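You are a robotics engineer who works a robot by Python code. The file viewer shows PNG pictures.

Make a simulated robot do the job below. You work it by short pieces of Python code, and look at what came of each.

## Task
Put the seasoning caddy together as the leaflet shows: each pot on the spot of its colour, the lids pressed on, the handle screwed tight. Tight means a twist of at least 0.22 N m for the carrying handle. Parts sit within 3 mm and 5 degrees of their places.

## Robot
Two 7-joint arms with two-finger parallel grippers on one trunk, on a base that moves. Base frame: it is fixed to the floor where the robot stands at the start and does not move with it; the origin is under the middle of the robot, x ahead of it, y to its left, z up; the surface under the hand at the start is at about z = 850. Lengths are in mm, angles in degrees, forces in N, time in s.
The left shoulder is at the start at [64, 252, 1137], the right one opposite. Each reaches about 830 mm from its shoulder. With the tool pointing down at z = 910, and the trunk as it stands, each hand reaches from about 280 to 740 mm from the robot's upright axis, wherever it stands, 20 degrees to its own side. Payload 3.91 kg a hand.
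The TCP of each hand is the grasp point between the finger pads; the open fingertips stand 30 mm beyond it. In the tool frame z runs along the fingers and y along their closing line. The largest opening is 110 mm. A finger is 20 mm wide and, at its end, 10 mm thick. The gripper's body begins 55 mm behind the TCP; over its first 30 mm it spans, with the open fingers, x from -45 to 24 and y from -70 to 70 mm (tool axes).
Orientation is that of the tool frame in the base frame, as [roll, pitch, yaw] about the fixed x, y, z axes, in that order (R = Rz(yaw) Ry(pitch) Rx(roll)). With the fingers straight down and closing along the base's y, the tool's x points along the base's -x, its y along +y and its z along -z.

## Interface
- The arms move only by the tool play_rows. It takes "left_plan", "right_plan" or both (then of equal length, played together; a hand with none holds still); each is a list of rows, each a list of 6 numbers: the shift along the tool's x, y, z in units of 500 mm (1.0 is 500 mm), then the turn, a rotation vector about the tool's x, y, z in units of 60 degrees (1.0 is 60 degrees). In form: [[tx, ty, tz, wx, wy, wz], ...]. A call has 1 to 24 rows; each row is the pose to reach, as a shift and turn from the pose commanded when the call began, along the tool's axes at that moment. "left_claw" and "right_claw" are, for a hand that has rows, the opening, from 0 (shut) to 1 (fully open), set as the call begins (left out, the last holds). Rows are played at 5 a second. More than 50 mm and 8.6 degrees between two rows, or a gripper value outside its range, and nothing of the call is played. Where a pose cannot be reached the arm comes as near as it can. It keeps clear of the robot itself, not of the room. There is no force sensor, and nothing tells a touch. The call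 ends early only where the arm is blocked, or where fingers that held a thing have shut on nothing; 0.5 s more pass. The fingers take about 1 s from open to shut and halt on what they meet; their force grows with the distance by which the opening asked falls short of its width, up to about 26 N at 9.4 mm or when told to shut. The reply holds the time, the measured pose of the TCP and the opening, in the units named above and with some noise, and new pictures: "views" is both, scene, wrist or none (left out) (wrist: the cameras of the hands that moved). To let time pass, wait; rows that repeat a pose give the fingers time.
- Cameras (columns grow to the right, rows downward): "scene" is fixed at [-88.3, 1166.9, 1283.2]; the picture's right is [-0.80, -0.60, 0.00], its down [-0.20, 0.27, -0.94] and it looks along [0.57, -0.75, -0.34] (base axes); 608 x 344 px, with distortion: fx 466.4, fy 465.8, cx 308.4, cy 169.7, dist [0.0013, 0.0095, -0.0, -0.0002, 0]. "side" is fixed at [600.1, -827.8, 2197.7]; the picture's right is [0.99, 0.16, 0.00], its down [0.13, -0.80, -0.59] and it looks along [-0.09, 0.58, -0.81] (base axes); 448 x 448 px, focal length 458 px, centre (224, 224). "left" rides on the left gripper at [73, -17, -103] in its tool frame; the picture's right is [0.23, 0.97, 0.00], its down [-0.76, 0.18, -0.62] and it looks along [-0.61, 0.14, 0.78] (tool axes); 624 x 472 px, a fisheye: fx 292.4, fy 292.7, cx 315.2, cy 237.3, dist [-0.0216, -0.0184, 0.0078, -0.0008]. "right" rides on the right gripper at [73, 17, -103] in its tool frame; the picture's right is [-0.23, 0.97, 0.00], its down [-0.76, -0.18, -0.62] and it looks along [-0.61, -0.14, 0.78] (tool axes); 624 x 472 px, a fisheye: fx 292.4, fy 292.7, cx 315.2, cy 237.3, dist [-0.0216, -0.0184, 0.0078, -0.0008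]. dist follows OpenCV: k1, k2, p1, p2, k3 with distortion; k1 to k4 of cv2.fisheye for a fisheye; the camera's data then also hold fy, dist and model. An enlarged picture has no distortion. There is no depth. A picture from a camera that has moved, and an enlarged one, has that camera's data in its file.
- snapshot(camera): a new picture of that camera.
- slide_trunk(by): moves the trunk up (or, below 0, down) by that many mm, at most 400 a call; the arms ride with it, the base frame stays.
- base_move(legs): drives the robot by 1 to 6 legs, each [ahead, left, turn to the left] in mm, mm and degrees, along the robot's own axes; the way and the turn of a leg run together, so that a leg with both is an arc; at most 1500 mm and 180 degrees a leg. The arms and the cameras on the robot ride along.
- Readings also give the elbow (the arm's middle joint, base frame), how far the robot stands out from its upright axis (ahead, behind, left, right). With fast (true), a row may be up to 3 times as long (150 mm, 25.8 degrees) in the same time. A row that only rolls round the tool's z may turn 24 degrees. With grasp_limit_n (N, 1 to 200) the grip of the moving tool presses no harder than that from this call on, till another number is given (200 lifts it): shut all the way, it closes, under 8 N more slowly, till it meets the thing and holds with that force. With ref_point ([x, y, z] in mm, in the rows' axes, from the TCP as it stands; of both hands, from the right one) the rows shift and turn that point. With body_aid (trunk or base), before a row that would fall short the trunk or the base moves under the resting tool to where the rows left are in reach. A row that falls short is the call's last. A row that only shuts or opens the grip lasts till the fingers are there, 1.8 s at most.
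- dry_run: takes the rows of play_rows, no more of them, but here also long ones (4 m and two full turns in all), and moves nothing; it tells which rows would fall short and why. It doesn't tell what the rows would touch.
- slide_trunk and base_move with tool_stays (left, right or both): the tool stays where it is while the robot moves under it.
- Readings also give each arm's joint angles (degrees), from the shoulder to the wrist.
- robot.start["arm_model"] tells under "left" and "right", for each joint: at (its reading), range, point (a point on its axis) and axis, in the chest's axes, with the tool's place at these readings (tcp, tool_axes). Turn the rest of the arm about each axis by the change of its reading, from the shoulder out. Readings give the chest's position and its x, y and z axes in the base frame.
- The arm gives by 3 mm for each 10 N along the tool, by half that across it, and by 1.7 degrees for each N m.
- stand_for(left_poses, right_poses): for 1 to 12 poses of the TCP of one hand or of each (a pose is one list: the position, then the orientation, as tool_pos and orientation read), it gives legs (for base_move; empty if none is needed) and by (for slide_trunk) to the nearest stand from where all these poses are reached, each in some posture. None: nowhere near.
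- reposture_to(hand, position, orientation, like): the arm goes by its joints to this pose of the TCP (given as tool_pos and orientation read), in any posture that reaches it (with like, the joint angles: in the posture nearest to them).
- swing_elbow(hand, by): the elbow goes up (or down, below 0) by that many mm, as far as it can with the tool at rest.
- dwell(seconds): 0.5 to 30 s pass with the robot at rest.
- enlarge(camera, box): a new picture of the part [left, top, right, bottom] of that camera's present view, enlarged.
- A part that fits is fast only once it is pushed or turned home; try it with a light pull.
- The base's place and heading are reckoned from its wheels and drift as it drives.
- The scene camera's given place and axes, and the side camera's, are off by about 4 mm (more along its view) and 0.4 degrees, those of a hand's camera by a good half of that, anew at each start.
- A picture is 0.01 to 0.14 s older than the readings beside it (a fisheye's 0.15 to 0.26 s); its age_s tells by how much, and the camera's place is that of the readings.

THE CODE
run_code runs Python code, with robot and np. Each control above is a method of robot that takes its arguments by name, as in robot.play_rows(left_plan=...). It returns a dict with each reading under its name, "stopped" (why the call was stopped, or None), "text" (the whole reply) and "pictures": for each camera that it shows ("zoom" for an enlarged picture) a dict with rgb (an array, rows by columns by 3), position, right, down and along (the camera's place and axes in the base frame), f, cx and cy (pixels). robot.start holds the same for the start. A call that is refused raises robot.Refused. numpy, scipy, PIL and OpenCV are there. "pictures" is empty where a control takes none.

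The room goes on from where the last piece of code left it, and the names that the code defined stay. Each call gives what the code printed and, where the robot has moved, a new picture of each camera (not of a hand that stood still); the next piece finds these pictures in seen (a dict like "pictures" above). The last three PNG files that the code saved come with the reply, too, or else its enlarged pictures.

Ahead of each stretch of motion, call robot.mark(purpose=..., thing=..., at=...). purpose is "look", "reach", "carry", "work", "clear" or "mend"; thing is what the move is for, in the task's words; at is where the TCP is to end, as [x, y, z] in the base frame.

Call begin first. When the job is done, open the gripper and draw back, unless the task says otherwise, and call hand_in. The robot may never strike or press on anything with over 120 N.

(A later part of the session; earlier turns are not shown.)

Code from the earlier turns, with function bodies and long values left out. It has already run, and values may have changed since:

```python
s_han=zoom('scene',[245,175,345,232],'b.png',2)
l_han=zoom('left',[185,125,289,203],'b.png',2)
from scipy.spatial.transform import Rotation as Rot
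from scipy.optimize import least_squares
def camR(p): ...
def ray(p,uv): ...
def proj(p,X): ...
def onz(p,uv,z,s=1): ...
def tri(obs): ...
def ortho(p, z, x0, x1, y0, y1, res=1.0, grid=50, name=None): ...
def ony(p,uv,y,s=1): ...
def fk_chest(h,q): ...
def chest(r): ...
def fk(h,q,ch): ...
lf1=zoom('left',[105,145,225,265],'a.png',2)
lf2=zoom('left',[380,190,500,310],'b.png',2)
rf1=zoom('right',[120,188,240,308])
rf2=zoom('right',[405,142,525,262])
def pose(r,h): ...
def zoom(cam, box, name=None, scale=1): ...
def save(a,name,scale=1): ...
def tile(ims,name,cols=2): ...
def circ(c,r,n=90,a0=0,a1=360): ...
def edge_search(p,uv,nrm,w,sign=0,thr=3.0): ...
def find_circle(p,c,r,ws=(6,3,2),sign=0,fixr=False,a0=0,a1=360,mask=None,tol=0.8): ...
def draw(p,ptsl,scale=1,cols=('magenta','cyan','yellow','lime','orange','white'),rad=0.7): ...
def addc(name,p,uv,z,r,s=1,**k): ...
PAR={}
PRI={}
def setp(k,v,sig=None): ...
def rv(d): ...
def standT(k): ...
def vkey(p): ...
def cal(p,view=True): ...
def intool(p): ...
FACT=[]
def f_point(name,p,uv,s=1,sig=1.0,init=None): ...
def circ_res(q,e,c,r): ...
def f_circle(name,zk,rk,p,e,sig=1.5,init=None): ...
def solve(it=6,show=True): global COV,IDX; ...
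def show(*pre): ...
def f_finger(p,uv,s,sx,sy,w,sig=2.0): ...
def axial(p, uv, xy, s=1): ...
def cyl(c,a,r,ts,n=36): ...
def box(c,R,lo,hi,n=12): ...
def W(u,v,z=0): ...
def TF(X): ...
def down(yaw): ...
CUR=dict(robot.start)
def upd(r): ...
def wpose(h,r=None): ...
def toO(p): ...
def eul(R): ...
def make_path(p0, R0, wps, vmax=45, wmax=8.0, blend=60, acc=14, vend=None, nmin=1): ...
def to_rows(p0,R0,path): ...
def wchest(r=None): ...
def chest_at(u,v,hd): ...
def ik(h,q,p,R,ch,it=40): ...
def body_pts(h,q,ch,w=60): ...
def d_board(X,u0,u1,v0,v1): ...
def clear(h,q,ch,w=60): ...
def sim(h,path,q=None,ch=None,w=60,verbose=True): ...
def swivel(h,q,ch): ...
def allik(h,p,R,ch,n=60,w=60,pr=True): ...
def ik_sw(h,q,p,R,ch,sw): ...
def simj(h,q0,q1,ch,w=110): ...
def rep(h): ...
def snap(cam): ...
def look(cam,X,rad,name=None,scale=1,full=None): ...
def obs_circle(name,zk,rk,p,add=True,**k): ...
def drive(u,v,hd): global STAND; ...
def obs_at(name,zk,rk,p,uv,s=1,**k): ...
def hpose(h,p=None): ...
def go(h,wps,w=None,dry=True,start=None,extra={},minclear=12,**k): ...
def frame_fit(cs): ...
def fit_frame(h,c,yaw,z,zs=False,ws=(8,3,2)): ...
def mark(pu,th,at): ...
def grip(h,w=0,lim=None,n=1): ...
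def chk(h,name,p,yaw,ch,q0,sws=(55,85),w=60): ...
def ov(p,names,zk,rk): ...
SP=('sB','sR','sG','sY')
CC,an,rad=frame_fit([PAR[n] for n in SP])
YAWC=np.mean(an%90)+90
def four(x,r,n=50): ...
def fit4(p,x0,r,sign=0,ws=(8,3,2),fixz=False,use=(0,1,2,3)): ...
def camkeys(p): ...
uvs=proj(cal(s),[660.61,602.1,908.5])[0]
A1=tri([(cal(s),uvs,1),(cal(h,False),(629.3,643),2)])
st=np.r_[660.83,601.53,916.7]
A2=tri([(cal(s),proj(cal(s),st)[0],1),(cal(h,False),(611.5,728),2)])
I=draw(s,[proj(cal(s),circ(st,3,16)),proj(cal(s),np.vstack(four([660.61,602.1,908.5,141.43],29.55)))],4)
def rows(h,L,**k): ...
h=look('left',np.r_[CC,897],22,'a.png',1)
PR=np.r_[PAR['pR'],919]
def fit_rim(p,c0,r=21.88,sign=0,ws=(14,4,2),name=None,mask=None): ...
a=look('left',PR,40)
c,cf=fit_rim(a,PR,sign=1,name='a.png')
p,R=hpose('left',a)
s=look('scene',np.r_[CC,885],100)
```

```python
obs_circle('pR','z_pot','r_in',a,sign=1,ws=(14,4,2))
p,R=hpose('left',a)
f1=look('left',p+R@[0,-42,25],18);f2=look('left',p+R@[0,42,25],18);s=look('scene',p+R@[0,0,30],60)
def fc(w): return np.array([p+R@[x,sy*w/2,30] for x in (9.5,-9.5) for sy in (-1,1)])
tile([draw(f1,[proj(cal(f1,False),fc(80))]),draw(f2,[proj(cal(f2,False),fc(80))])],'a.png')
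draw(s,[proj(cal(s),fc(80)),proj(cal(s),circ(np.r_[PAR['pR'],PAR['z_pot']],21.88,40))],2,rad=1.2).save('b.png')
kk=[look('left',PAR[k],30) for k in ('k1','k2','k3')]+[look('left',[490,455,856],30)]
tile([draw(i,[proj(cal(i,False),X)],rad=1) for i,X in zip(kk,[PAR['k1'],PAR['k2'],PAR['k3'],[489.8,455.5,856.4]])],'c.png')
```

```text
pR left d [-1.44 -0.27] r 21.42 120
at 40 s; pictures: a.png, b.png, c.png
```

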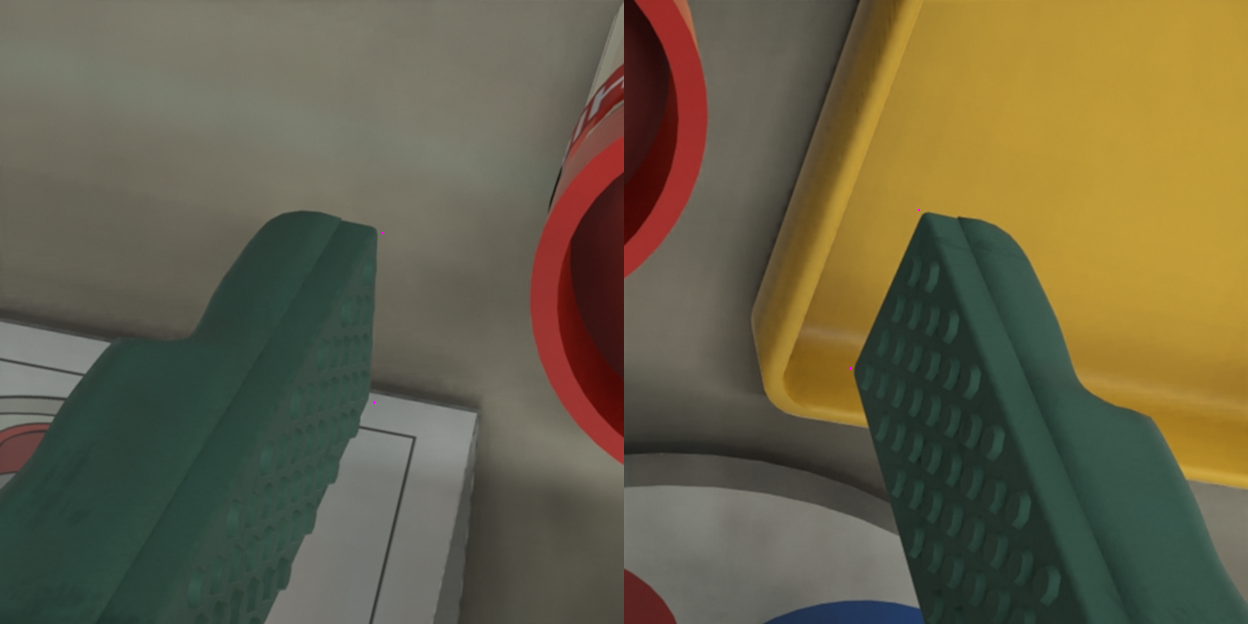

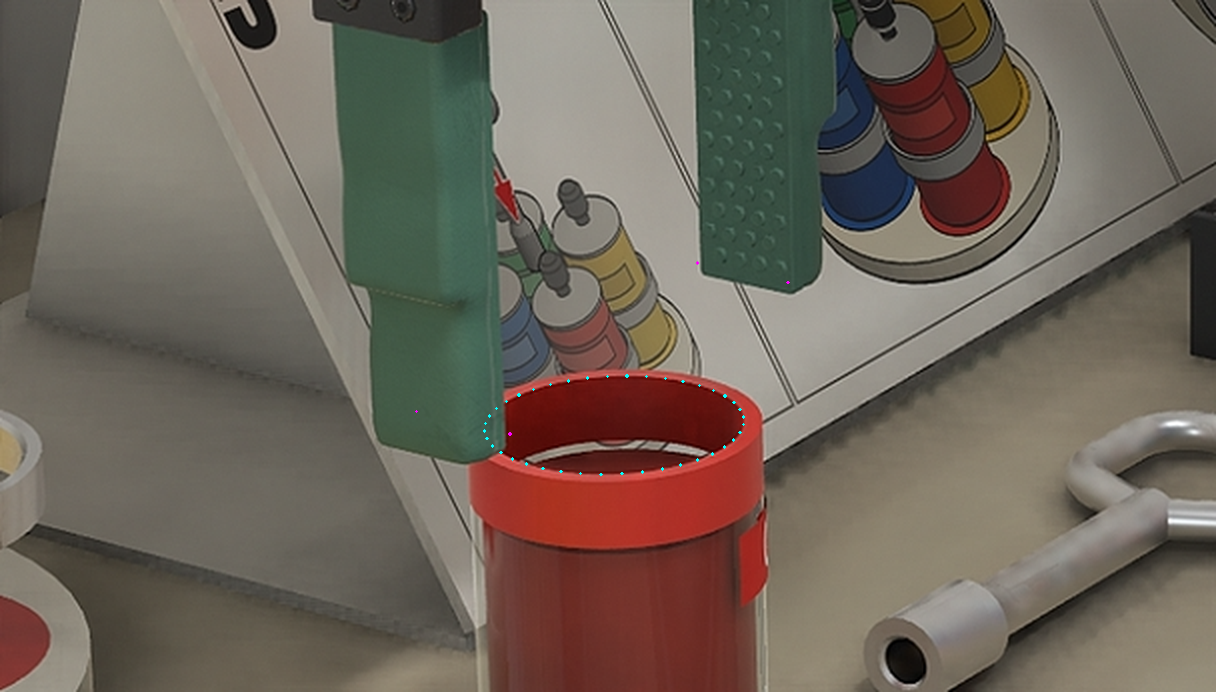

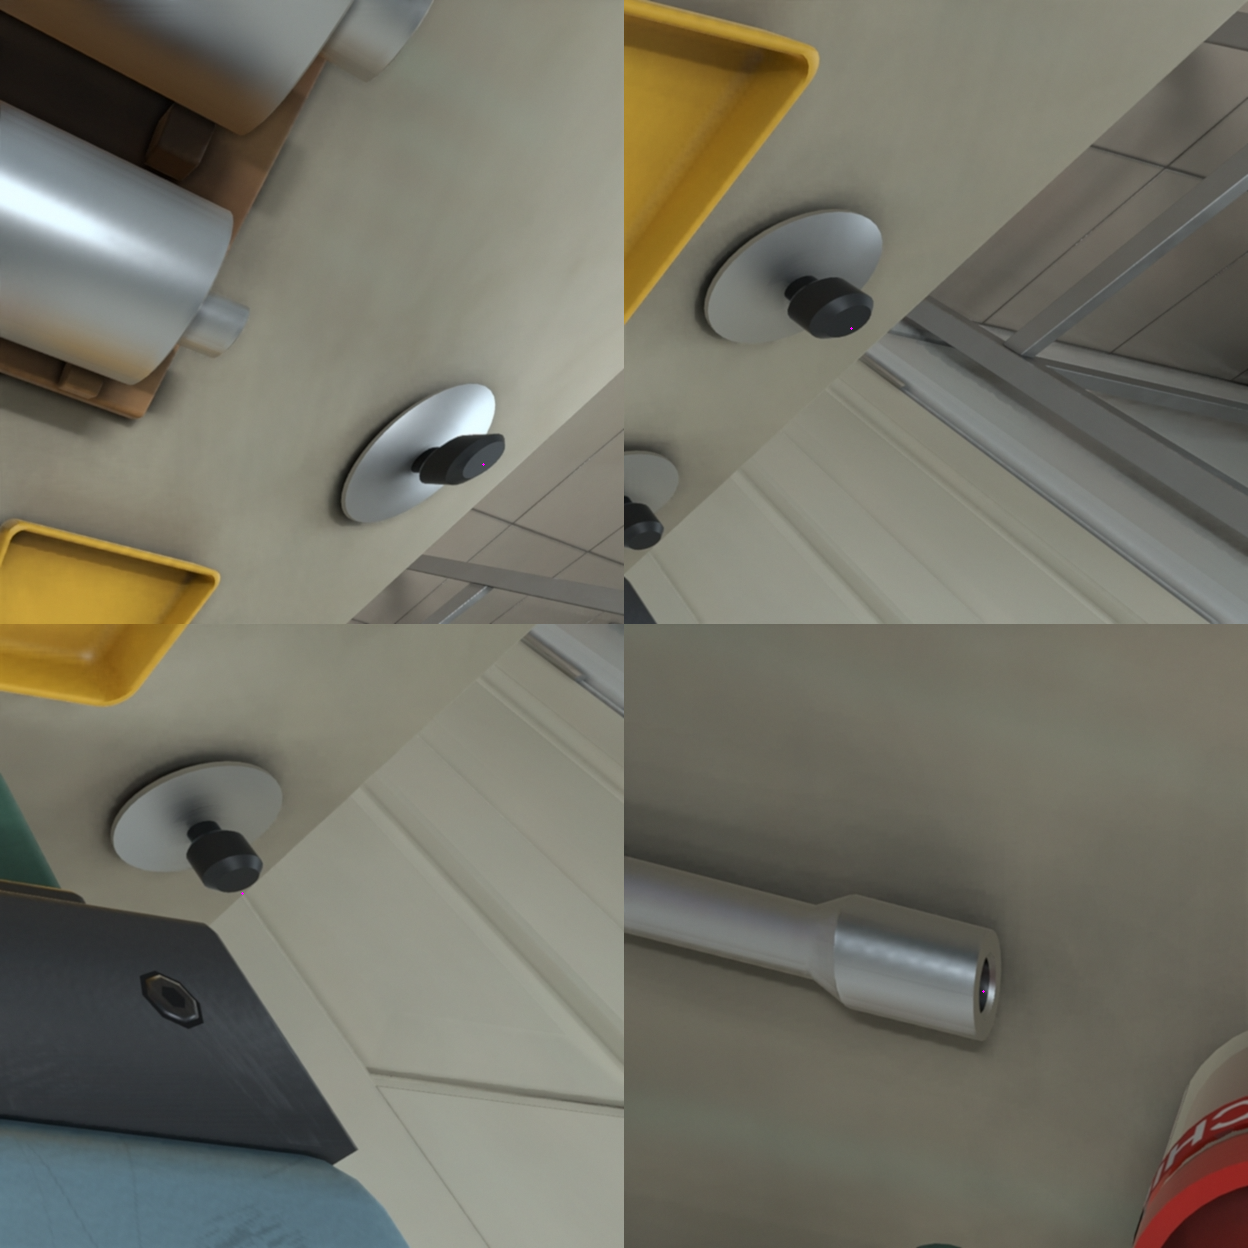

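```python
PRI['fing']=(np.array([10,0.5,30.]),np.array([0.5,0.6,0.5]))
f_finger(f1,(378,228),1,1,-1,80);f_finger(f1,(369,400),1,-1,-1,80);f_finger(f2,(300,210),1,1,1,80);f_finger(f2,(230,370),1,-1,1,80)
f_point('k1',kk[0],(483,459),sig=1.5);f_point('k2',kk[1],(224,321),sig=1.5);f_point('k3',kk[2],(237,254),sig=1.5)
f_point('hend',kk[3],(363,360),init=[490,455,856.4],sig=1.5);f_point('hend',s_han,(547,446),2);f_point('hend',l_han,(1115,762),2)
def toolfrom(p):
    q=cal(p);t=intool(p);R=camR(q).T@camR(t);return q['position']-R@t['position'],R
def f_fing_ext(hv,p,uv,s,sx,sy,w,sig=1.0):
    uv=np.array(uv,float)/s
    def f():
        X,R=toolfrom(hv);F=PAR['fing'];return (proj(cal(p),X+R@[sx*F[0],sy*(w/2+F[1]),F[2]])[0]-uv)/sig
    FACT.append(('fingext',camkeys(hv)+camkeys(p)+['fing'],f))
f_fing_ext(a,s,(701,274),2,-1,-1,80);f_fing_ext(a,s,(790,294),2,1,-1,80)
solve();show();print({k:PAR[k] for k in PAR if k.startswith('view')})
```

```text
big residuals [('k2:left', 1.6), ('k4:side', 1.7), ('leafBL:scene', 1.2), ('fingext', 3.6), ('fingext', 2.2)]
cam_scene [ 7.42  0.25 -4.57  0.22  0.04  0.09] +- [1.77 1.32 1.96 0.06 0.1  0.04]
cam_side [-1.23 -0.84  2.01 -0.22 -0.14 -0.15] +- [2.48 2.37 2.87 0.07 0.08 0.09]
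cam_left [ 3.45  0.19 -5.23 -0.14  0.17  0.16] +- [0.25 0.39 0.64 0.08 0.08 0.06]
cam_right [ 0.42  0.96 -0.47 -0.04  0.13 -0.04] +- [0.3  0.46 0.7  0.11 0.09 0.08]
z_base [864.71] +- [0.88]
r_spot [28.87] +- [0.06]
z_pot [923.57] +- [0.83]
r_in [21.87] +- [0.04]
sB [624.89 629.86] +- [0.99 1.02]
sR [631.57 567.76] +- [0.97 0.95]
sG [687.02 636.58] +- [1.07 1.07]
sY [693.68 574.47] +- [1.05 1.  ]
pY [327.89 326.62] +- [0.71 0.68]
pB [408.19 320.71] +- [0.71 0.67]
pR [500.86 515.63] +- [0.79 0.81]
pG [ 419.86 -432.13] +- [1.2  1.45]
stud [659.33 601.97 921.45] +- [1.09 1.02 0.91]
k1 [343.71 742.3  883.85] +- [0.97 1.16 0.95]
k2 [473.28 756.98 883.72] +- [0.99 1.18 0.94]
k3 [583.51 777.93 883.59] +- [1.11 1.25 0.96]
k4 [ 451.6  -275.79  881.  ] +- [1.11 1.24 1.05]
nut [480.43 259.51 869.5 ] +- [1.04 1.1  1.13]
leafTL [ 715.72  498.38 1117.17] +- [1.45 1.44 1.02]
leafTR [ 756.81   83.06 1116.65] +- [1.38 1.71 1.42]
doughTL [ 505.36  227.34 1116.37] +- [1.07 1.43 1.19]
doughBL [354.75 209.42 856.71] +- [0.91 0.96 1.35]
leafBL [565.75 485.14 855.98] +- [1.   0.89 1.12]
fing [ 9.87  1.94 30.11] +- [0.09 0.18 0.48]
stand_1 [-3.44  5.23  0.05  0.01  0.    0.48] +- [1.54 1.77 0.48 0.05 0.05 0.1 ]
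z_ring [862.43] +- [1.43]
r_ring [29.53] +- [0.08]
ring0 [ 763.71 -348.41] +- [1.41 1.56]
ring1 [ 826.05 -345.33] +- [1.5 1.6]
ring2 [ 766.8  -410.66] +- [1.48 1.6 ]
ring3 [ 829.14 -407.62] +- [1.56 1.64]
stand_2 [-5.79 -1.62 -0.02  0.01 -0.02  1.22] +- [1.01 1.15 0.44 0.05 0.04 0.09]
hend [487.22 456.13 861.05] +- [0.84 0.81 0.98]
{'view_left_0_278.3_464.2_1283.4': array([0.72, 0.91, 0.12, 0.03, 0.22, 0.12]), 'view_right_0_223.7_47.4_1307.8': array([ 0.45,  0.28, -0.32, -0.03,  0.02,  0.07]), 'view_left_0_431.4_328.1_1286.5': array([-0.68, -1.01,  0.03,  0.05, -0.16, -0.23]), 'view_left_1_581.9_-259.1_1287.0': array([-0.48,  0.58,  0.03,  0.01,  0.03,  0.02]), 'view_right_1_385.1_-545.3_1307.9': array([ 0.18, -0.36, -0.04,  0.02, -0.  , -0.01]), 'view_left_1_736.9_-351.2_1112.7': array([ 0.3 , -0.21,  0.23,  0.01,  0.01, -0.02]), 'view_left_2_529.1_574.0_1277.3': array([ 0.02, -0.69, -0.56, -0.06,  0.02,  0.  ]), 'view_right_2_309.5_328.8_1307.4': array([ 0.85, -0.46, -0.04, -0.03, -0.04,  0.03]), 'view_left_2_606.7_624.5_1061.6': array([-0.82,  0.45, -0.91,  0.01,  0.06,  0.04]), 'view_left_2_441.7_487.3_1068.0': array([-0.04,  0.68,  1.44,  0.12, -0.2 , -0.13])}
at 40 s; pictures: none, as the robot has not moved
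```

```python
for c in ('scene','side','left','right'): setp('cam_i'+c,np.zeros(3),[0.5,0.3,0.3])  # f in %, centre in % of f
def intr(q):
    k=PAR['cam_i'+q['cam']];q['cx']=q['cx']+q['f']*k[1]/100;q['cy']=q['cy']+q['f']*k[2]/100;q['f']=q['f']*(1+k[0]/100)
    if 'fy' in q: q['fy']=q['fy']*(1+k[0]/100)
    return q
_cal,_intool=cal,intool
def cal(p,view=True): return intr(_cal(p,view))
def intool(p): return intr(_intool(p))
def fixkeys():
    for t,ks,f in FACT:
        for c in ('scene','side','left','right'):
            if 'cam_'+c in ks and 'cam_i'+c not in ks: ks.append('cam_i'+c)
_solve=solve
def solve(**k): fixkeys();_solve(**k)
FACT[:]=[f for f in FACT if not f[0].startswith('fing:')]
def f_finger(p,uv,s,sx,sy,w,sig=2.0):
    uv=np.array(uv,float)/s;k='open_%s_%d'%(p['cam'],w)
    if k not in PAR: setp(k,[0.],[0.5])
    FACT.append(('fing:'+p['cam'],['cam_'+p['cam'],'fing',k],lambda:(proj(intool(p),[sx*PAR['fing'][0],sy*(w/2+PAR[k][0]+PAR['fing'][1]),PAR['fing'][2]])[0]-uv)/sig))
f_finger(lf1,(1083,322),2,1,-1,110);f_finger(lf1,(1088,568),2,-1,-1,110);f_finger(lf2,(267,174),2,1,1,110);f_finger(lf2,(151,402),2,-1,1,110)
f_finger(rf1,(493,96),1,1,-1,110);f_finger(rf1,(551,207),1,-1,-1,110);f_finger(rf2,(61,162),1,1,1,110);f_finger(rf2,(61,285),1,-1,1,110)
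f_finger(f1,(378,228),1,1,-1,80);f_finger(f1,(369,400),1,-1,-1,80);f_finger(f2,(300,210),1,1,1,80);f_finger(f2,(230,370),1,-1,1,80)
solve(it=10);show('cam','z_','r_','fing','open')
PRI['z_ring']=(np.array([858.7]),np.array([0.8]))
solve(it=10);show();print({k:PAR[k] for k in PAR if k.startswith('view')})
```

```text
big residuals [('k2:left', 1.5), ('k4:side', 1.6), ('leafBL:scene', 1.2), ('fingext', 3.5), ('fingext', 2.1)]
cam_scene [7.03 0.62 0.14 0.24 0.04 0.08] +- [1.85 1.37 4.19 0.17 0.15 0.04]
cam_side [-0.49 -1.32  3.43 -0.16 -0.12 -0.18] +- [2.63 2.59 5.32 0.15 0.15 0.09]
cam_left [ 3.38  0.31 -5.58 -0.22  0.17  0.16] +- [0.29 0.41 0.78 0.11 0.09 0.07]
cam_right [ 0.29  0.91 -0.87 -0.06  0.16 -0.04] +- [0.38 0.51 1.34 0.14 0.1  0.08]
z_base [864.59] +- [0.92]
r_spot [28.87] +- [0.07]
z_pot [923.42] +- [0.86]
r_in [21.87] +- [0.05]
fing [ 9.88  1.99 30.1 ] +- [0.09 0.33 0.48]
z_ring [862.57] +- [1.48]
r_ring [29.5] +- [0.09]
cam_iscene [-0.46 -0.03  0.01] +- [0.38 0.24 0.27]
cam_iside [-0.03  0.07 -0.13] +- [0.33 0.25 0.24]
cam_ileft [ 0.06 -0.05  0.19] +- [0.21 0.15 0.19]
cam_iright [ 0.3  -0.02  0.  ] +- [0.3  0.21 0.22]
open_left_110 [0.12] +- [0.28]
open_right_110 [-0.1] +- [0.36]
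open_left_80 [-0.02] +- [0.27]
big residuals [('k2:left', 1.4), ('k4:side', 1.8), ('leafBL:scene', 1.2), ('k4:right', 1.3), ('fingext', 3.6), ('fingext', 2.3)]
cam_scene [6.83 1.26 0.02 0.23 0.03 0.08] +- [1.85 1.34 4.19 0.17 0.15 0.04]
cam_side [-0.6  -1.7   2.24 -0.23 -0.09 -0.18] +- [2.63 2.59 5.3  0.14 0.15 0.09]
cam_left [ 3.35  0.07 -5.12 -0.24  0.17  0.17] +- [0.28 0.39 0.76 0.11 0.09 0.07]
cam_right [ 0.35  0.83 -0.31 -0.03  0.15 -0.04] +- [0.37 0.51 1.32 0.14 0.1  0.08]
z_base [863.71] +- [0.85]
r_spot [28.88] +- [0.07]
z_pot [922.59] +- [0.8]
r_in [21.88] +- [0.05]
sB [625.27 630.07] +- [1.04 1.1 ]
sR [631.95 567.95] +- [1.02 1.03]
sG [687.42 636.82] +- [1.12 1.15]
sY [694.08 574.7 ] +- [1.11 1.08]
pY [328.2  326.67] +- [0.78 0.7 ]
pB [408.52 320.73] +- [0.77 0.7 ]
pR [501.21 515.76] +- [0.84 0.85]
pG [ 420.45 -432.08] +- [1.28 1.65]
stud [659.75 602.17 920.48] +- [1.13 1.09 0.89]
k1 [344.08 742.31 883.  ] +- [1.04 1.26 0.93]
k2 [473.53 757.06 882.86] +- [1.06 1.29 0.92]
k3 [583.7  778.04 882.7 ] +- [1.17 1.37 0.94]
k4 [ 452.12 -275.79  879.95] +- [1.18 1.4  0.99]
nut [480.7  259.54 868.53] +- [1.07 1.11 1.1 ]
leafTL [ 716.09  498.71 1116.37] +- [1.5  1.48 1.05]
leafTR [ 757.35   83.1  1116.27] +- [1.41 1.79 1.5 ]
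doughTL [ 505.7   227.48 1115.66] +- [1.1  1.46 1.22]
doughBL [355.11 209.45 855.63] +- [0.98 0.98 1.33]
leafBL [566.13 485.28 854.94] +- [1.05 0.94 1.09]
fing [ 9.86  1.88 30.41] +- [0.09 0.33 0.46]
stand_1 [-2.63  5.53 -0.23  0.    0.03  0.52] +- [1.6  2.01 0.46 0.05 0.05 0.12]
z_ring [859.55] +- [0.7]
r_ring [29.6] +- [0.07]
ring0 [ 764.86 -347.66] +- [1.41 1.75]
ring1 [ 827.35 -344.52] +- [1.48 1.8 ]
ring2 [ 767.98 -410.07] +- [1.48 1.82]
ring3 [ 830.47 -406.95] +- [1.55 1.87]
stand_2 [-5.62 -1.48 -0.09  0.01 -0.01  1.22] +- [1.02 1.17 0.44 0.05 0.04 0.09]
hend [487.57 456.28 860.04] +- [0.89 0.84 0.95]
cam_iscene [-0.46 -0.03  0.  ] +- [0.38 0.24 0.27]
cam_iside [-0.03  0.1  -0.06] +- [0.33 0.25 0.24]
cam_ileft [ 0.1  -0.06  0.22] +- [0.21 0.15 0.19]
cam_iright [0.27 0.   0.06] +- [0.3  0.21 0.22]
open_left_110 [0.13] +- [0.28]
open_right_110 [-0.09] +- [0.36]
open_left_80 [0.02] +- [0.27]
{'view_left_0_278.3_464.2_1283.4': array([0.72, 0.93, 0.03, 0.02, 0.2 , 0.11]), 'view_right_0_223.7_47.4_1307.8': array([ 0.3 ,  0.18, -0.03, -0.03, -0.  ,  0.08]), 'view_left_0_431.4_328.1_1286.5': array([-0.62, -0.98,  0.01,  0.05, -0.16, -0.22]), 'view_left_1_581.9_-259.1_1287.0': array([-0.62,  0.71, -0.13,  0.02,  0.03,  0.01]), 'view_right_1_385.1_-545.3_1307.9': array([ 0.01, -0.56, -0.1 ,  0.02,  0.02, -0.01]), 'view_left_1_736.9_-351.2_1112.7': array([ 0.6 , -0.14, -0.69,  0.02,  0.  , -0.03]), 'view_left_2_529.1_574.0_1277.3': array([-0.07, -0.67, -0.38, -0.06,  0.02,  0.01]), 'view_right_2_309.5_328.8_1307.4': array([ 0.71, -0.49,  0.08, -0.03, -0.04,  0.02]), 'view_left_2_606.7_624.5_1061.6': array([-0.72,  0.53, -1.15,  0.01,  0.06,  0.05]), 'view_left_2_441.7_487.3_1068.0': array([ 0.09,  0.62,  1.07,  0.12, -0.19, -0.12])}
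at 40 s; pictures: none, as the robot has not moved
```

```python
PRI['z_ring']=(np.array([860.7]),np.array([0.8]))
print([f() for t,k,f in FACT if t=='fingext'])
FACT[:]=[f for f in FACT if f[0]!='fingext']
f_fing_ext(a,s,(701,274),2,-1,-1,80,sig=2);f_fing_ext(a,s,(790,294),2,1,-1,80,sig=2)
solve(it=10);show('cam','z_','r_','fing','stud','pR');print([f()*2 for t,k,f in FACT if t=='fingext'])
c,cf=fit_rim(a,np.r_[PAR['pR'],PAR['z_pot']],sign=1);p,R=hpose('left',a);print(c-p,cf-p)
X,R2=toolfrom(a);F=PAR['fing']
draw(s,[proj(cal(s),box(X,R2,(-10,-40-F[1]-8,0),(10,-40-F[1],30),8)),proj(cal(s),box(X,R2,(-10,40+F[1],0),(10,48+F[1],30),8)),proj(cal(s),circ(np.r_[PAR['pR'],PAR['z_pot']],21.88,40))],2,rad=1).save('b.png')
```

```text
[array([-4.41, -2.4 ]), array([-2.52, -1.97])]
big residuals [('k2:left', 1.4), ('k4:side', 1.7), ('fingext', 2.2), ('fingext', 1.7)]
cam_scene [6.55 1.51 0.45 0.23 0.03 0.09] +- [1.86 1.36 4.19 0.17 0.15 0.04]
cam_side [-0.42 -0.78  3.47 -0.18 -0.11 -0.16] +- [2.63 2.6  5.3  0.14 0.15 0.09]
cam_left [ 3.41  0.12 -4.48 -0.2   0.15  0.18] +- [0.28 0.39 0.87 0.11 0.09 0.07]
cam_right [ 0.33  0.79  0.23 -0.04  0.15 -0.03] +- [0.37 0.51 1.34 0.14 0.1  0.08]
z_base [863.46] +- [0.91]
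r_spot [28.87] +- [0.07]
z_pot [922.32] +- [0.86]
r_in [21.88] +- [0.05]
pR [501.47 515.6 ] +- [0.86 0.86]
stud [659.88 601.89 920.22] +- [1.15 1.09 0.94]
fing [ 9.82  1.48 30.13] +- [0.09 0.35 0.47]
z_ring [860.9] +- [0.71]
r_ring [29.53] +- [0.07]
cam_iscene [-0.42 -0.07  0.02] +- [0.38 0.24 0.27]
cam_iside [-0.02  0.06 -0.12] +- [0.33 0.25 0.24]
cam_ileft [ 0.06 -0.04  0.2 ] +- [0.21 0.15 0.19]
cam_iright [ 0.28 -0.    0.01] +- [0.3  0.21 0.22]
[array([-4.49, -4.19]), array([-2.72, -3.83])]
left rim at z0 [500.09 514.69 922.32] r 21.59 | free z [501.06 514.95 920.31] 120
[ -1.78  -2.92 -42.65] [ -0.82  -2.65 -44.67]
at 40 s; pictures: b.png
```

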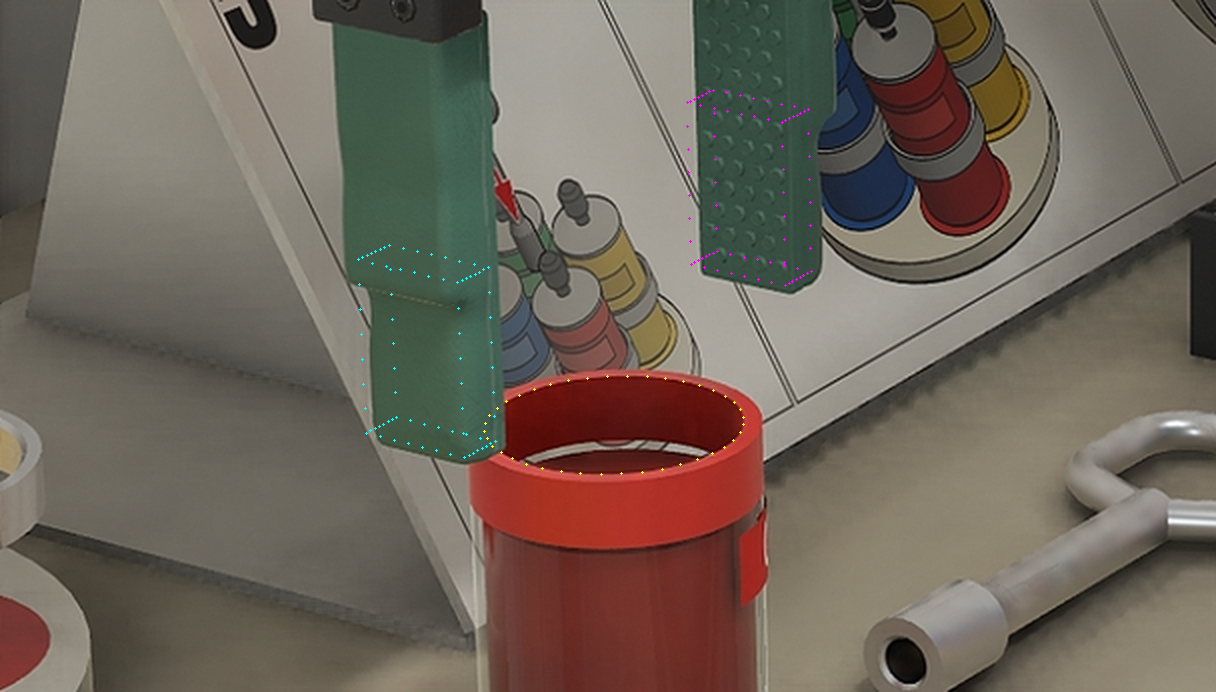

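```python
for i in range(3):
    a2=look('left',np.r_[PAR['pR'],PAR['z_pot']],40);print(a2['position'],a2['age_s'],a['position'],a['age_s']);c,cf=fit_rim(a2,np.r_[PAR['pR'],PAR['z_pot']],sign=1)
s2=look('scene',p+R@[0,0,30],60)
draw(s2,[proj(cal(s2),box(X,R2,(-10,-40-F[1]-8,0),(10,-40-F[1],30),8)),proj(cal(s2),box(X,R2,(-10,40+F[1],0),(10,48+F[1],30),8)),proj(cal(s2),circ(np.r_[PAR['pR'],PAR['z_pot']],21.88,40))],2,rad=1).save('b.png')
a3=look('left',X+R2@[0,0,30],55)
draw(a3,[proj(cal(a3),box(X,R2,(-10,-40-F[1]-8,0),(10,-40-F[1],30),8)),proj(cal(a3),box(X,R2,(-10,40+F[1],0),(10,48+F[1],30),8)),proj(cal(a3),circ(np.r_[PAR['pR'],PAR['z_pot']],21.88,40))],2,rad=1).save('a.png')
```

```text
[ 441.7  487.3 1068. ] 0.186 [ 441.7  487.3 1068. ] 0.186
left rim at z0 [500.09 514.69 922.32] r 21.59 | free z [501.06 514.96 920.3 ] 120
[ 441.7  487.3 1068. ] 0.186 [ 441.7  487.3 1068. ] 0.186
left rim at z0 [500.09 514.69 922.32] r 21.59 | free z [501.06 514.96 920.3 ] 120
[ 441.7  487.3 1068. ] 0.186 [ 441.7  487.3 1068. ] 0.186
left rim at z0 [500.09 514.69 922.32] r 21.59 | free z [501.06 514.96 920.3 ] 120
at 40 s; pictures: b.png, a.png
```

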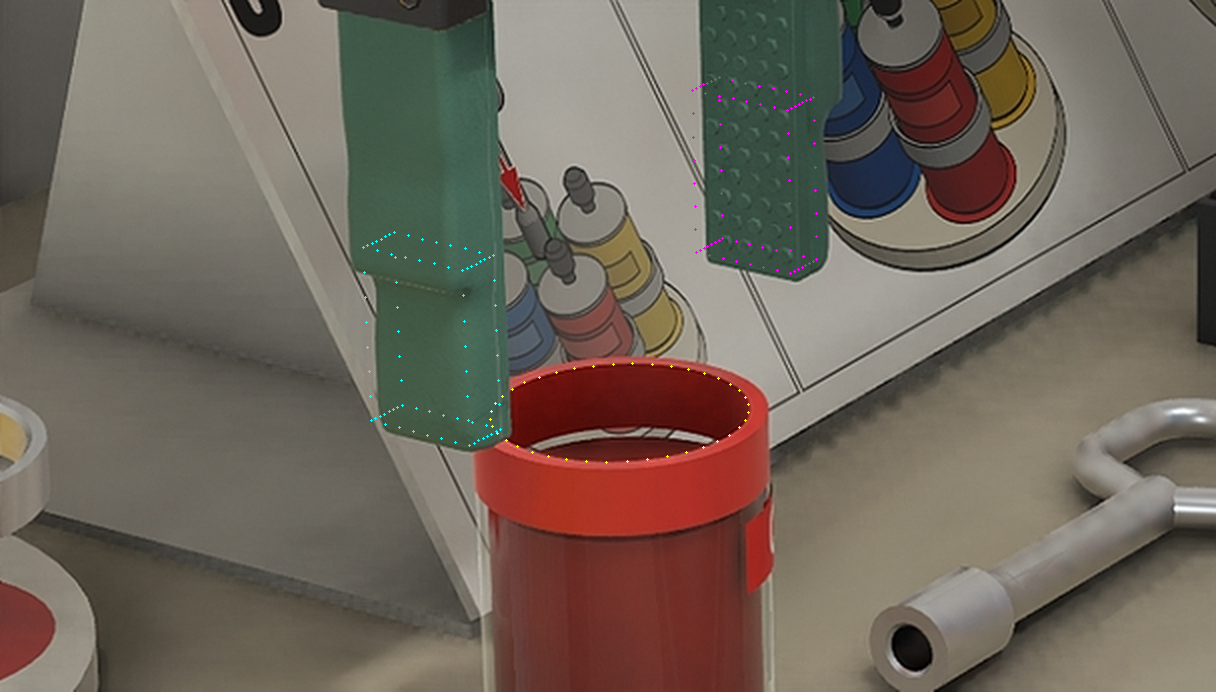

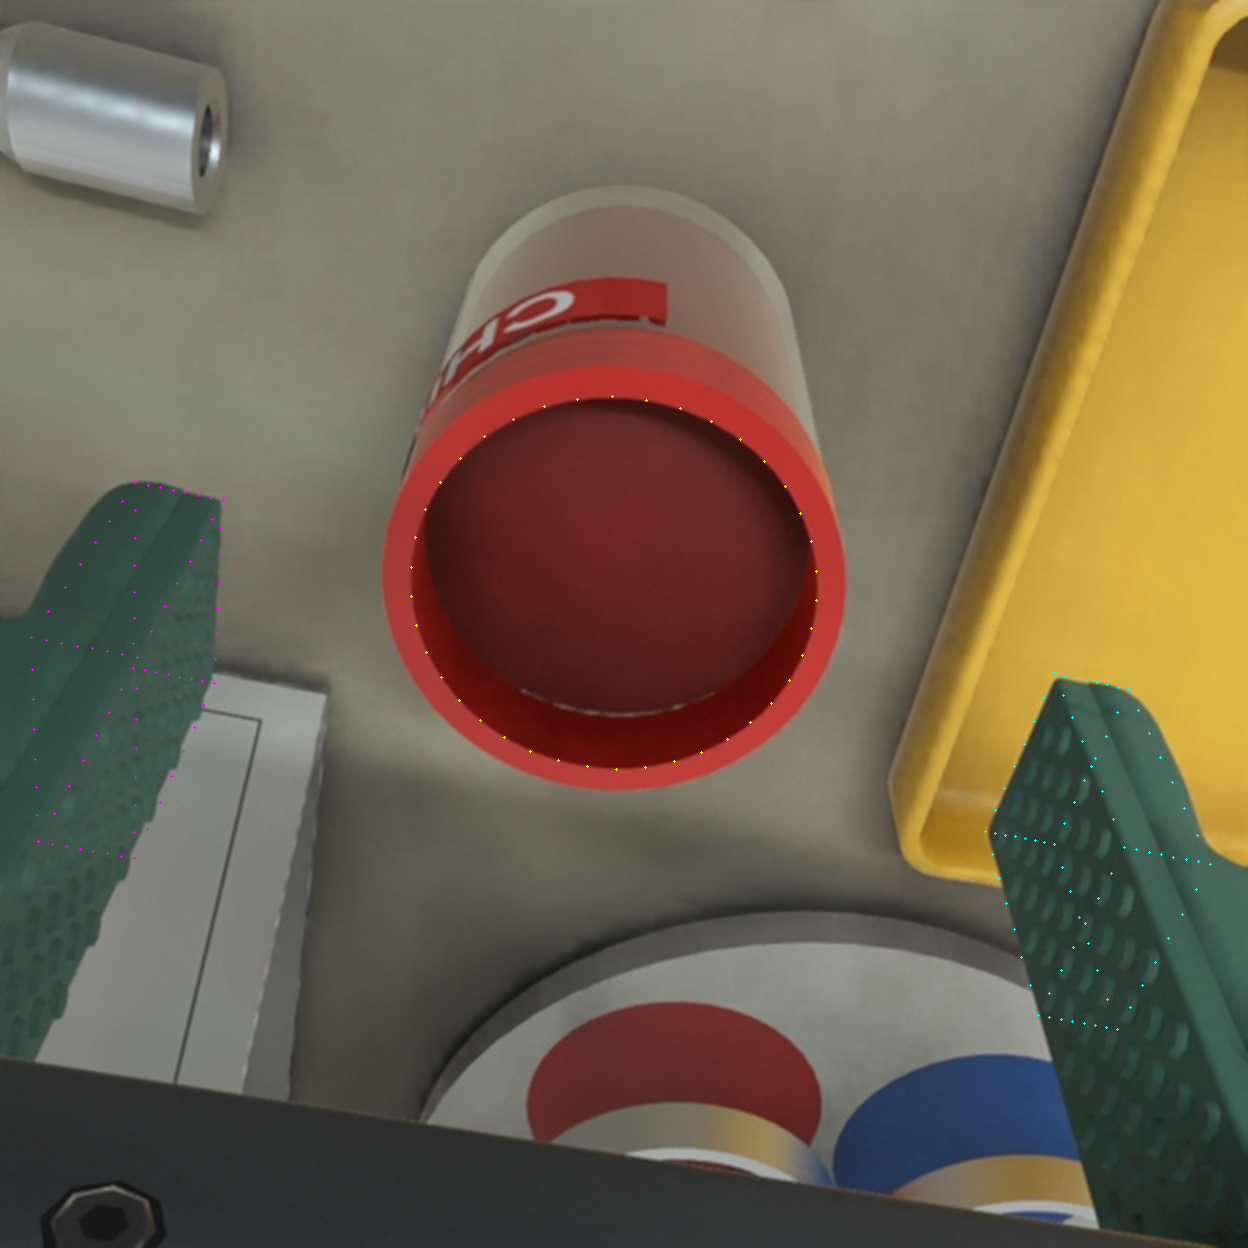

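```python
FACT[:]=[f for f in FACT if f[0]!='fingext']
for k in ('view_left_0_431.4_328.1_1286.5','view_left_1_736.9_-351.2_1112.7','view_left_2_606.7_624.5_1061.6','view_left_2_441.7_487.3_1068.0'): PRI[k]=(np.zeros(6),np.array([1.5,1.5,3,.2,.2,.25]))
PRI['z_ring']=(np.array([859.7]),np.array([1.0]))
solve(it=10);show('cam_l','cam_r','z_','r_','fing','stud','pR')
def cur(h):
    p1,R1=hpose(h);p2,R2=wpose(h);return (p1+p2)/2,Rot.from_matrix([R1,R2]).mean().as_matrix()
def go(h,wps,w=None,dry=True,start=None,extra={},minclear=12,tail=True,**k):
    p0,R0=start or cur(h);path=make_path(p0,R0,wps,**k)
    if tail:
        (pa,Ra),(pb,Rb)=([(p0,R0)]+path)[-2:];path=path[:-1]+[(pb+(pa-pb)*0.06,Rb),(pb,Rb)]
    assert len(path)<=24,len(path)
    q=CUR[h+'_joint angles'];ch=wchest();worst=(1e9,)
    for i,(p,R) in enumerate(path):
        q,e=ik(h,q,p,R,ch);worst=min(worst,clear(h,q,ch,CUR[h+'_width'] if w is None else w)+(i,))
    print('rows',len(path),'predicted clear %.0f'%worst[0],worst[1:],'q',q.round(),'err %.1f'%e)
    assert worst[0]>=minclear,'too close'
    args={h+'_plan':to_rows(p0,R0,path)}
    if dry:
        t=robot.dry_run(**args)['text']
        assert 'fall short' not in t or 'none' in t.lower(),t
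    if w is not None: args[h+'_claw']=float(w/110)
    r=upd(robot.play_rows(**args,**extra));rep(h)
    p,R=cur(h);print('  miss',p-path[-1][0],np.degrees(Rot.from_matrix(R@path[-1][1].T).as_rotvec()))
    if r['stopped']: print(r['text'])
    return r
PR=np.r_[PAR['pR'],PAR['z_pot']];print(cur('left')[0],PR)
r=go('left',[(PR+[0,0,8],down(186))],acc=10,tail=False)
grip('left',0)
a=look('left',PR,50);p,R=hpose('left',a)
c,cf=fit_rim(a,PR,sign=1,name='a.png');print('in tool',R.T@(cf-p))
s=look('scene',PR-[0,0,15],60);X,R2=cur('left');F=PAR['fing'];w=CUR['left_width']/2
draw(s,[proj(cal(s),box(X,R2,(-10,-w-F[1]-8,0),(10,-w-F[1],30),8)),proj(cal(s),box(X,R2,(-10,w+F[1],0),(10,w+8+F[1],30),8)),proj(cal(s),circ(PR,21.88,40))],2,rad=1).save('b.png')
```

```text
big residuals [('k2:left', 1.5), ('k4:side', 1.6)]
cam_left [ 3.45 -0.1  -1.58 -0.09  0.16  0.15] +- [0.3  0.43 1.34 0.12 0.1  0.07]
cam_right [ 0.38  0.6   2.03 -0.03  0.11  0.01] +- [0.37 0.52 1.46 0.14 0.1  0.08]
z_base [861.57] +- [1.22]
r_spot [28.87] +- [0.07]
z_pot [920.51] +- [1.16]
r_in [21.89] +- [0.05]
pR [503.01 514.85] +- [1.05 0.95]
stud [661.6  600.87 918.37] +- [1.36 1.21 1.23]
fing [ 9.65  0.72 29.92] +- [0.11 0.42 0.48]
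z_ring [859.59] +- [0.91]
r_ring [29.51] +- [0.08]
[502.44 516.99 964.89] [503.01 514.85 920.51]
rows 4 predicted clear 66 ('fing', 'leaf', 3) q [ 140.   45. -122.  119.   98.  -69.   69.] err 0.0
left t 41.0 world [503.57 514.78 929.3 ] [ 179.9    -0.08 -174.41] w 80.2 q [139.5, 44.7, -121.8, 118.4, 97.7, -69.4, 67.9] swivel 68 clear 66 fing leaf stopped None
  miss [0.96 0.64 0.79] [ 0.09  0.09 -0.3 ]
left t 42.2 world [503.47 514.78 929.3 ] [ 179.8    -0.18 -173.81] w 49.1 q [139.4, 44.7, -121.8, 118.4, 97.6, -69.4, 68.4] swivel 68 clear 66 fing leaf stopped None
left rim at z0 [504.85 515.62 920.51] r 22.16 | free z [503.91 515.35 921.95] 120
in tool [ 0.52 -0.03  7.6 ]
at 42 s; pictures: scene, left, side, a.png, b.png
```

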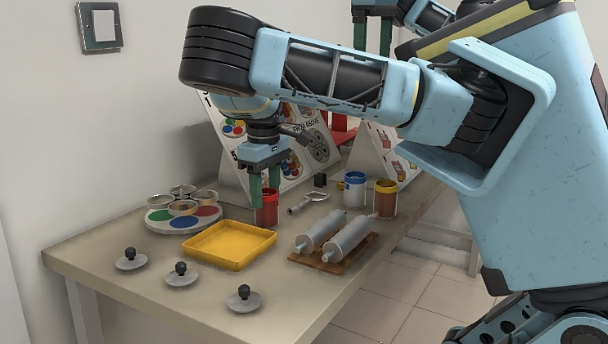

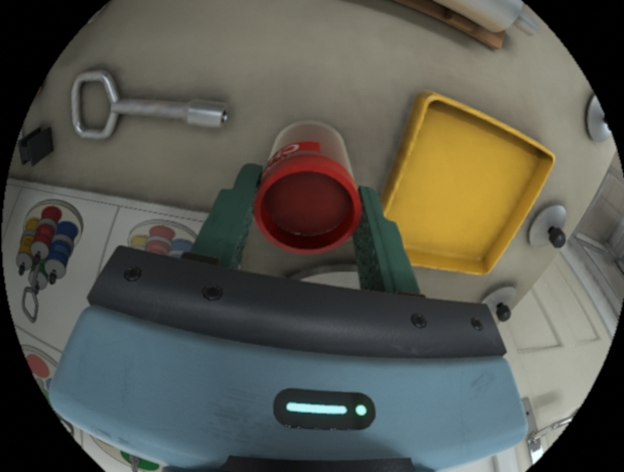

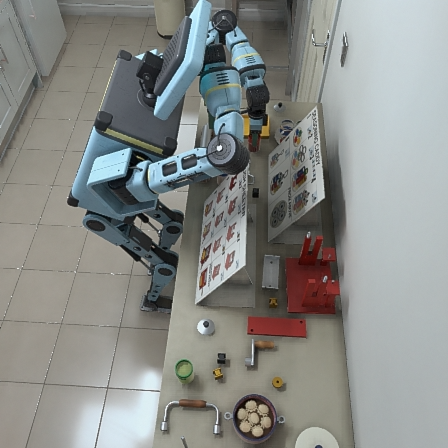

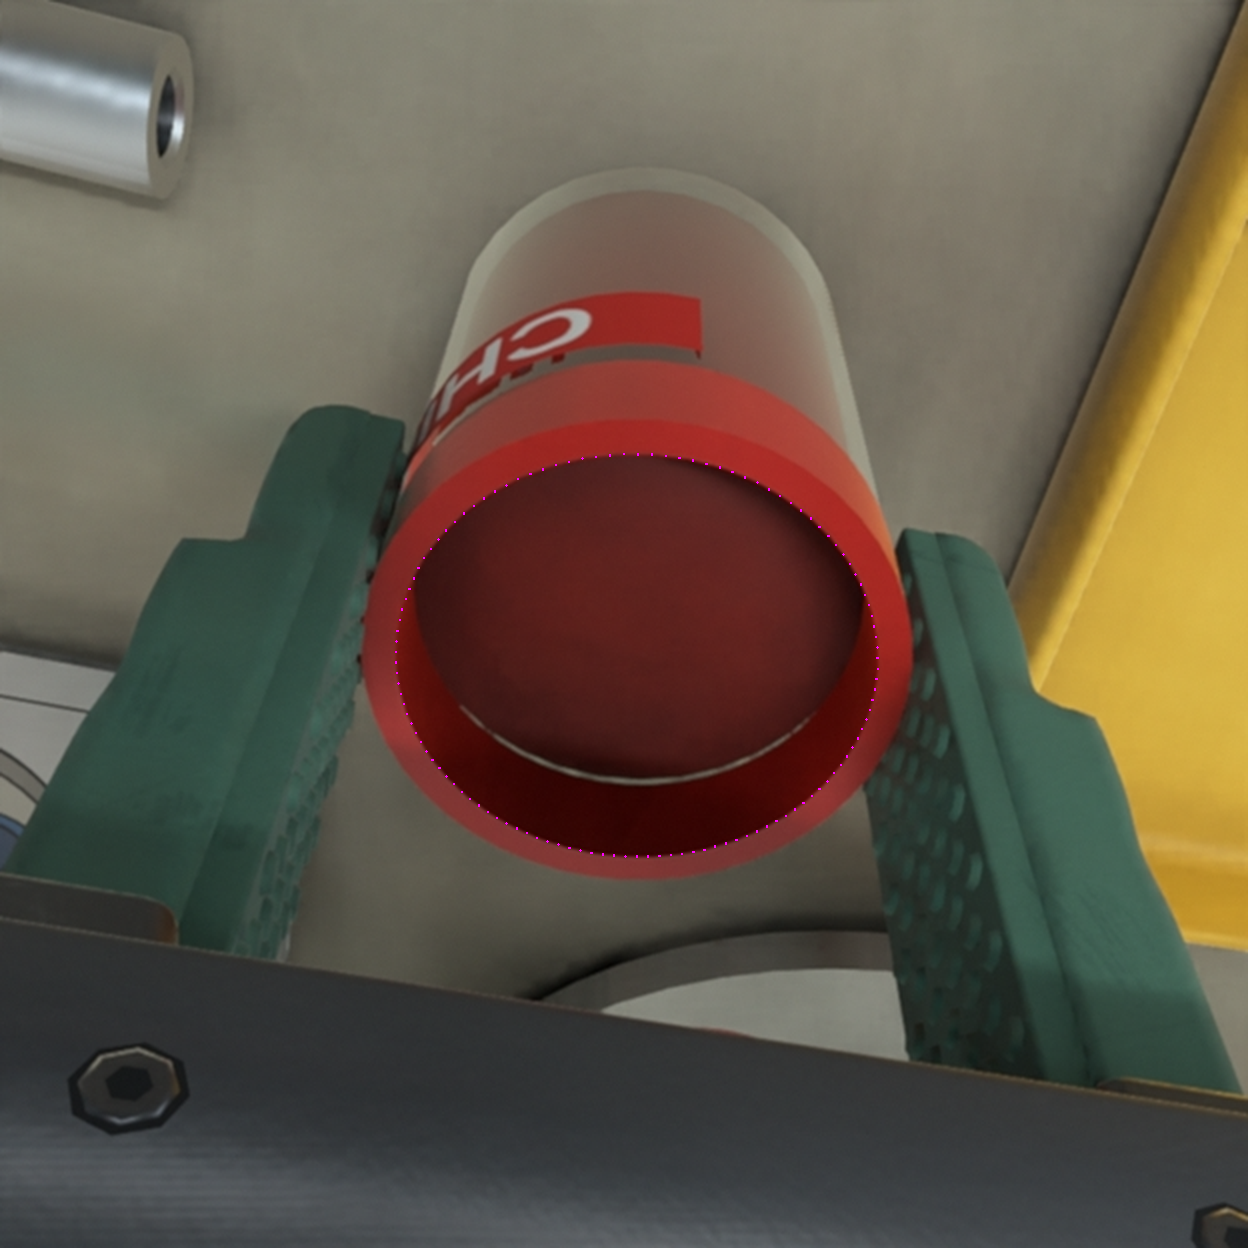

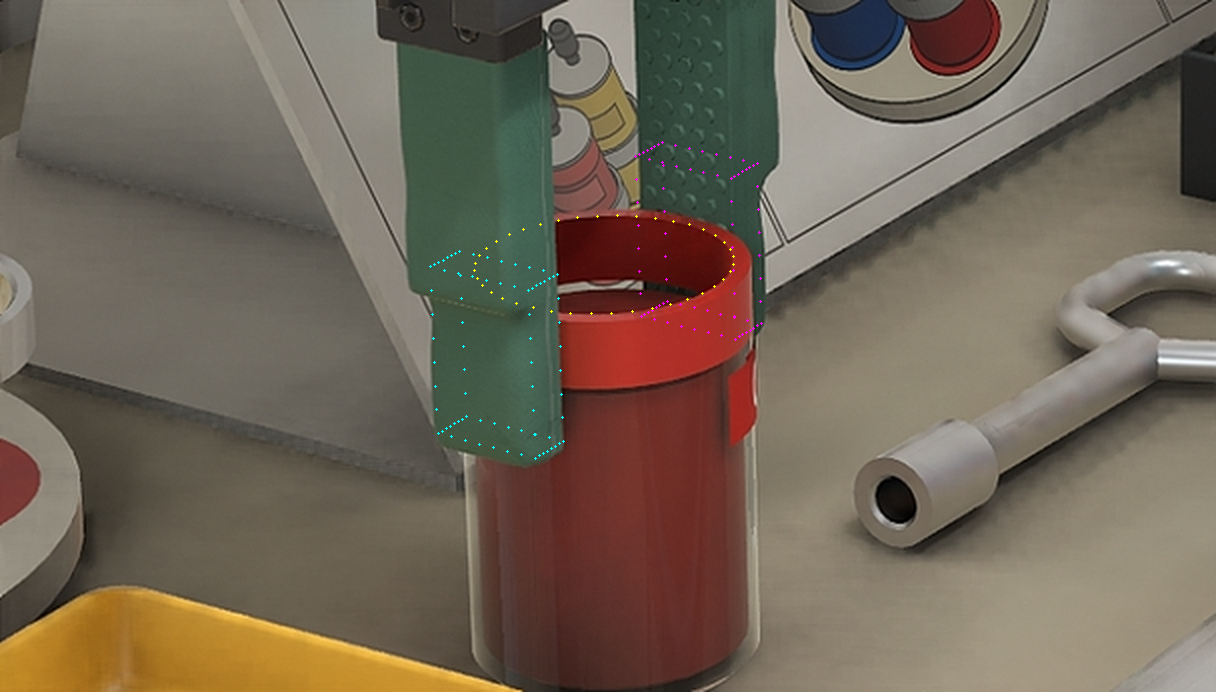

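```python
POT_T=R.T@(cf-p)
def locate(p,circs,ws=(12,6,3,2),name=None,d0=(0,0,0),zsig=3.0,quiet=False):
    q=cal(p,False);d=np.array(d0,float)
    for w in ws:
        es=[]
        for c,r,sign in circs:
            c=np.array(c)+d;uv=proj(q,circ(c,r,100));tg=proj(q,circ(c,r,100,0.1,360.1))-uv;out=proj(q,circ(c,r+0.1,100))-uv
            n=np.c_[tg[:,1],-tg[:,0]];n/=np.linalg.norm(n,axis=1,keepdims=True);n*=np.sign((n*out).sum(1))[:,None]
            e,ok=edge_search(p,uv,n,w,sign,thr=4);es.append(e[ok])
        f=lambda x:np.concatenate([circ_res(q,e,np.array(c)+x,r) for e,(c,r,_) in zip(es,circs) if len(e)>1]+[[0.3*(x[2]-d0[2])/zsig]])
        s=least_squares(f,d,loss='soft_l1',f_scale=0.3);s=least_squares(f,s.x,loss='cauchy',f_scale=0.4);d=s.x
    ins=[e[np.abs(circ_res(q,e,np.array(c)+d,r))<0.7] if len(e)>1 else e for e,(c,r,_) in zip(es,circs)]
    if not quiet: print(p['cam'],'shift',d,[len(e) for e in ins])
    if name: draw(p,[e for e in ins if len(e)],2).save(name)
    return d
def caddy():
    zb=PAR['z_base'][0];return {n:np.r_[PAR[n],zb] for n in SP},np.r_[np.mean([PAR[n] for n in SP],0),zb]
S,CB=caddy();ZB=CB[2];print(S,CB)
Rt=down(186);tg=S['sR']+[0,0,71]-Rt@POT_T
mark('carry','red pot',tg);p,R=cur('left')
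r=go('left',[(p+[0,0,88],None),(tg+[0,0,80],Rt),(tg+[0,0,42],None)],blend=(60,32),vmax=35,acc=11,vend=9)
def caddy_circs(spots,rings): return [(S[n],28.87,1) for n in spots]+[(S[n]+[0,0,36.8],29.52,0) for n in rings]+[(CB,79.9,-1)]
a=look('left',CB+[-15,0,15],80);d=locate(a,caddy_circs(['sB','sR'],['sB','sR']),name='a.png');p,R=hpose('left',a)
print('need',S['sR']+d-(p+R@(POT_T+[0,0,71])))
b=look('left',p+R@POT_T,35);c,cf=fit_rim(b,p+R@POT_T,sign=1);print('in tool',R.T@(cf-p))
s=look('scene',CB+[-10,-15,55],120);pb=p+R@(POT_T+[0,0,71])-d
draw(s,[proj(cal(s),circ(pb,24.7,40)),proj(cal(s),circ(p+R@POT_T-d,24.9,40)),proj(cal(s),circ(S['sR']+[0,0,36.8],29.5,40))],2).save('b.png')
```

```text
{'sB': array([627.23, 628.8 , 861.57]), 'sR': array([633.84, 566.67, 861.57]), 'sG': array([689.36, 635.45, 861.57]), 'sY': array([695.95, 573.3 , 861.57])} [661.6  601.05 861.57]
rows 12 predicted clear 22 ('body', 'leaf', 11) q [ 137.   37. -117.   85.  108.  -78.   42.] err 0.0
left t 44.7 world [634.52 566.4  982.83] [-179.8     0.32 -174.51] w 49.1 q [137.5, 37.5, -116.8, 85.3, 107.8, -77.8, 42.3] swivel 69 clear 21 body leaf stopped None
  miss [ 0.08 -0.7   0.45] [-0.15 -0.39 -0.42]
left shift [-0.05 -0.64 -1.2 ] [78, 40, 36, 54, 43]
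need [ -0.66   0.59 -43.44]
left rim at z0 [633.94 565.58 974.81] r 21.95 | free z [633.69 565.5  975.18] 118
in tool [ 0.73 -0.12  7.24]
at 45 s; pictures: scene, left, side, a.png, b.png
```

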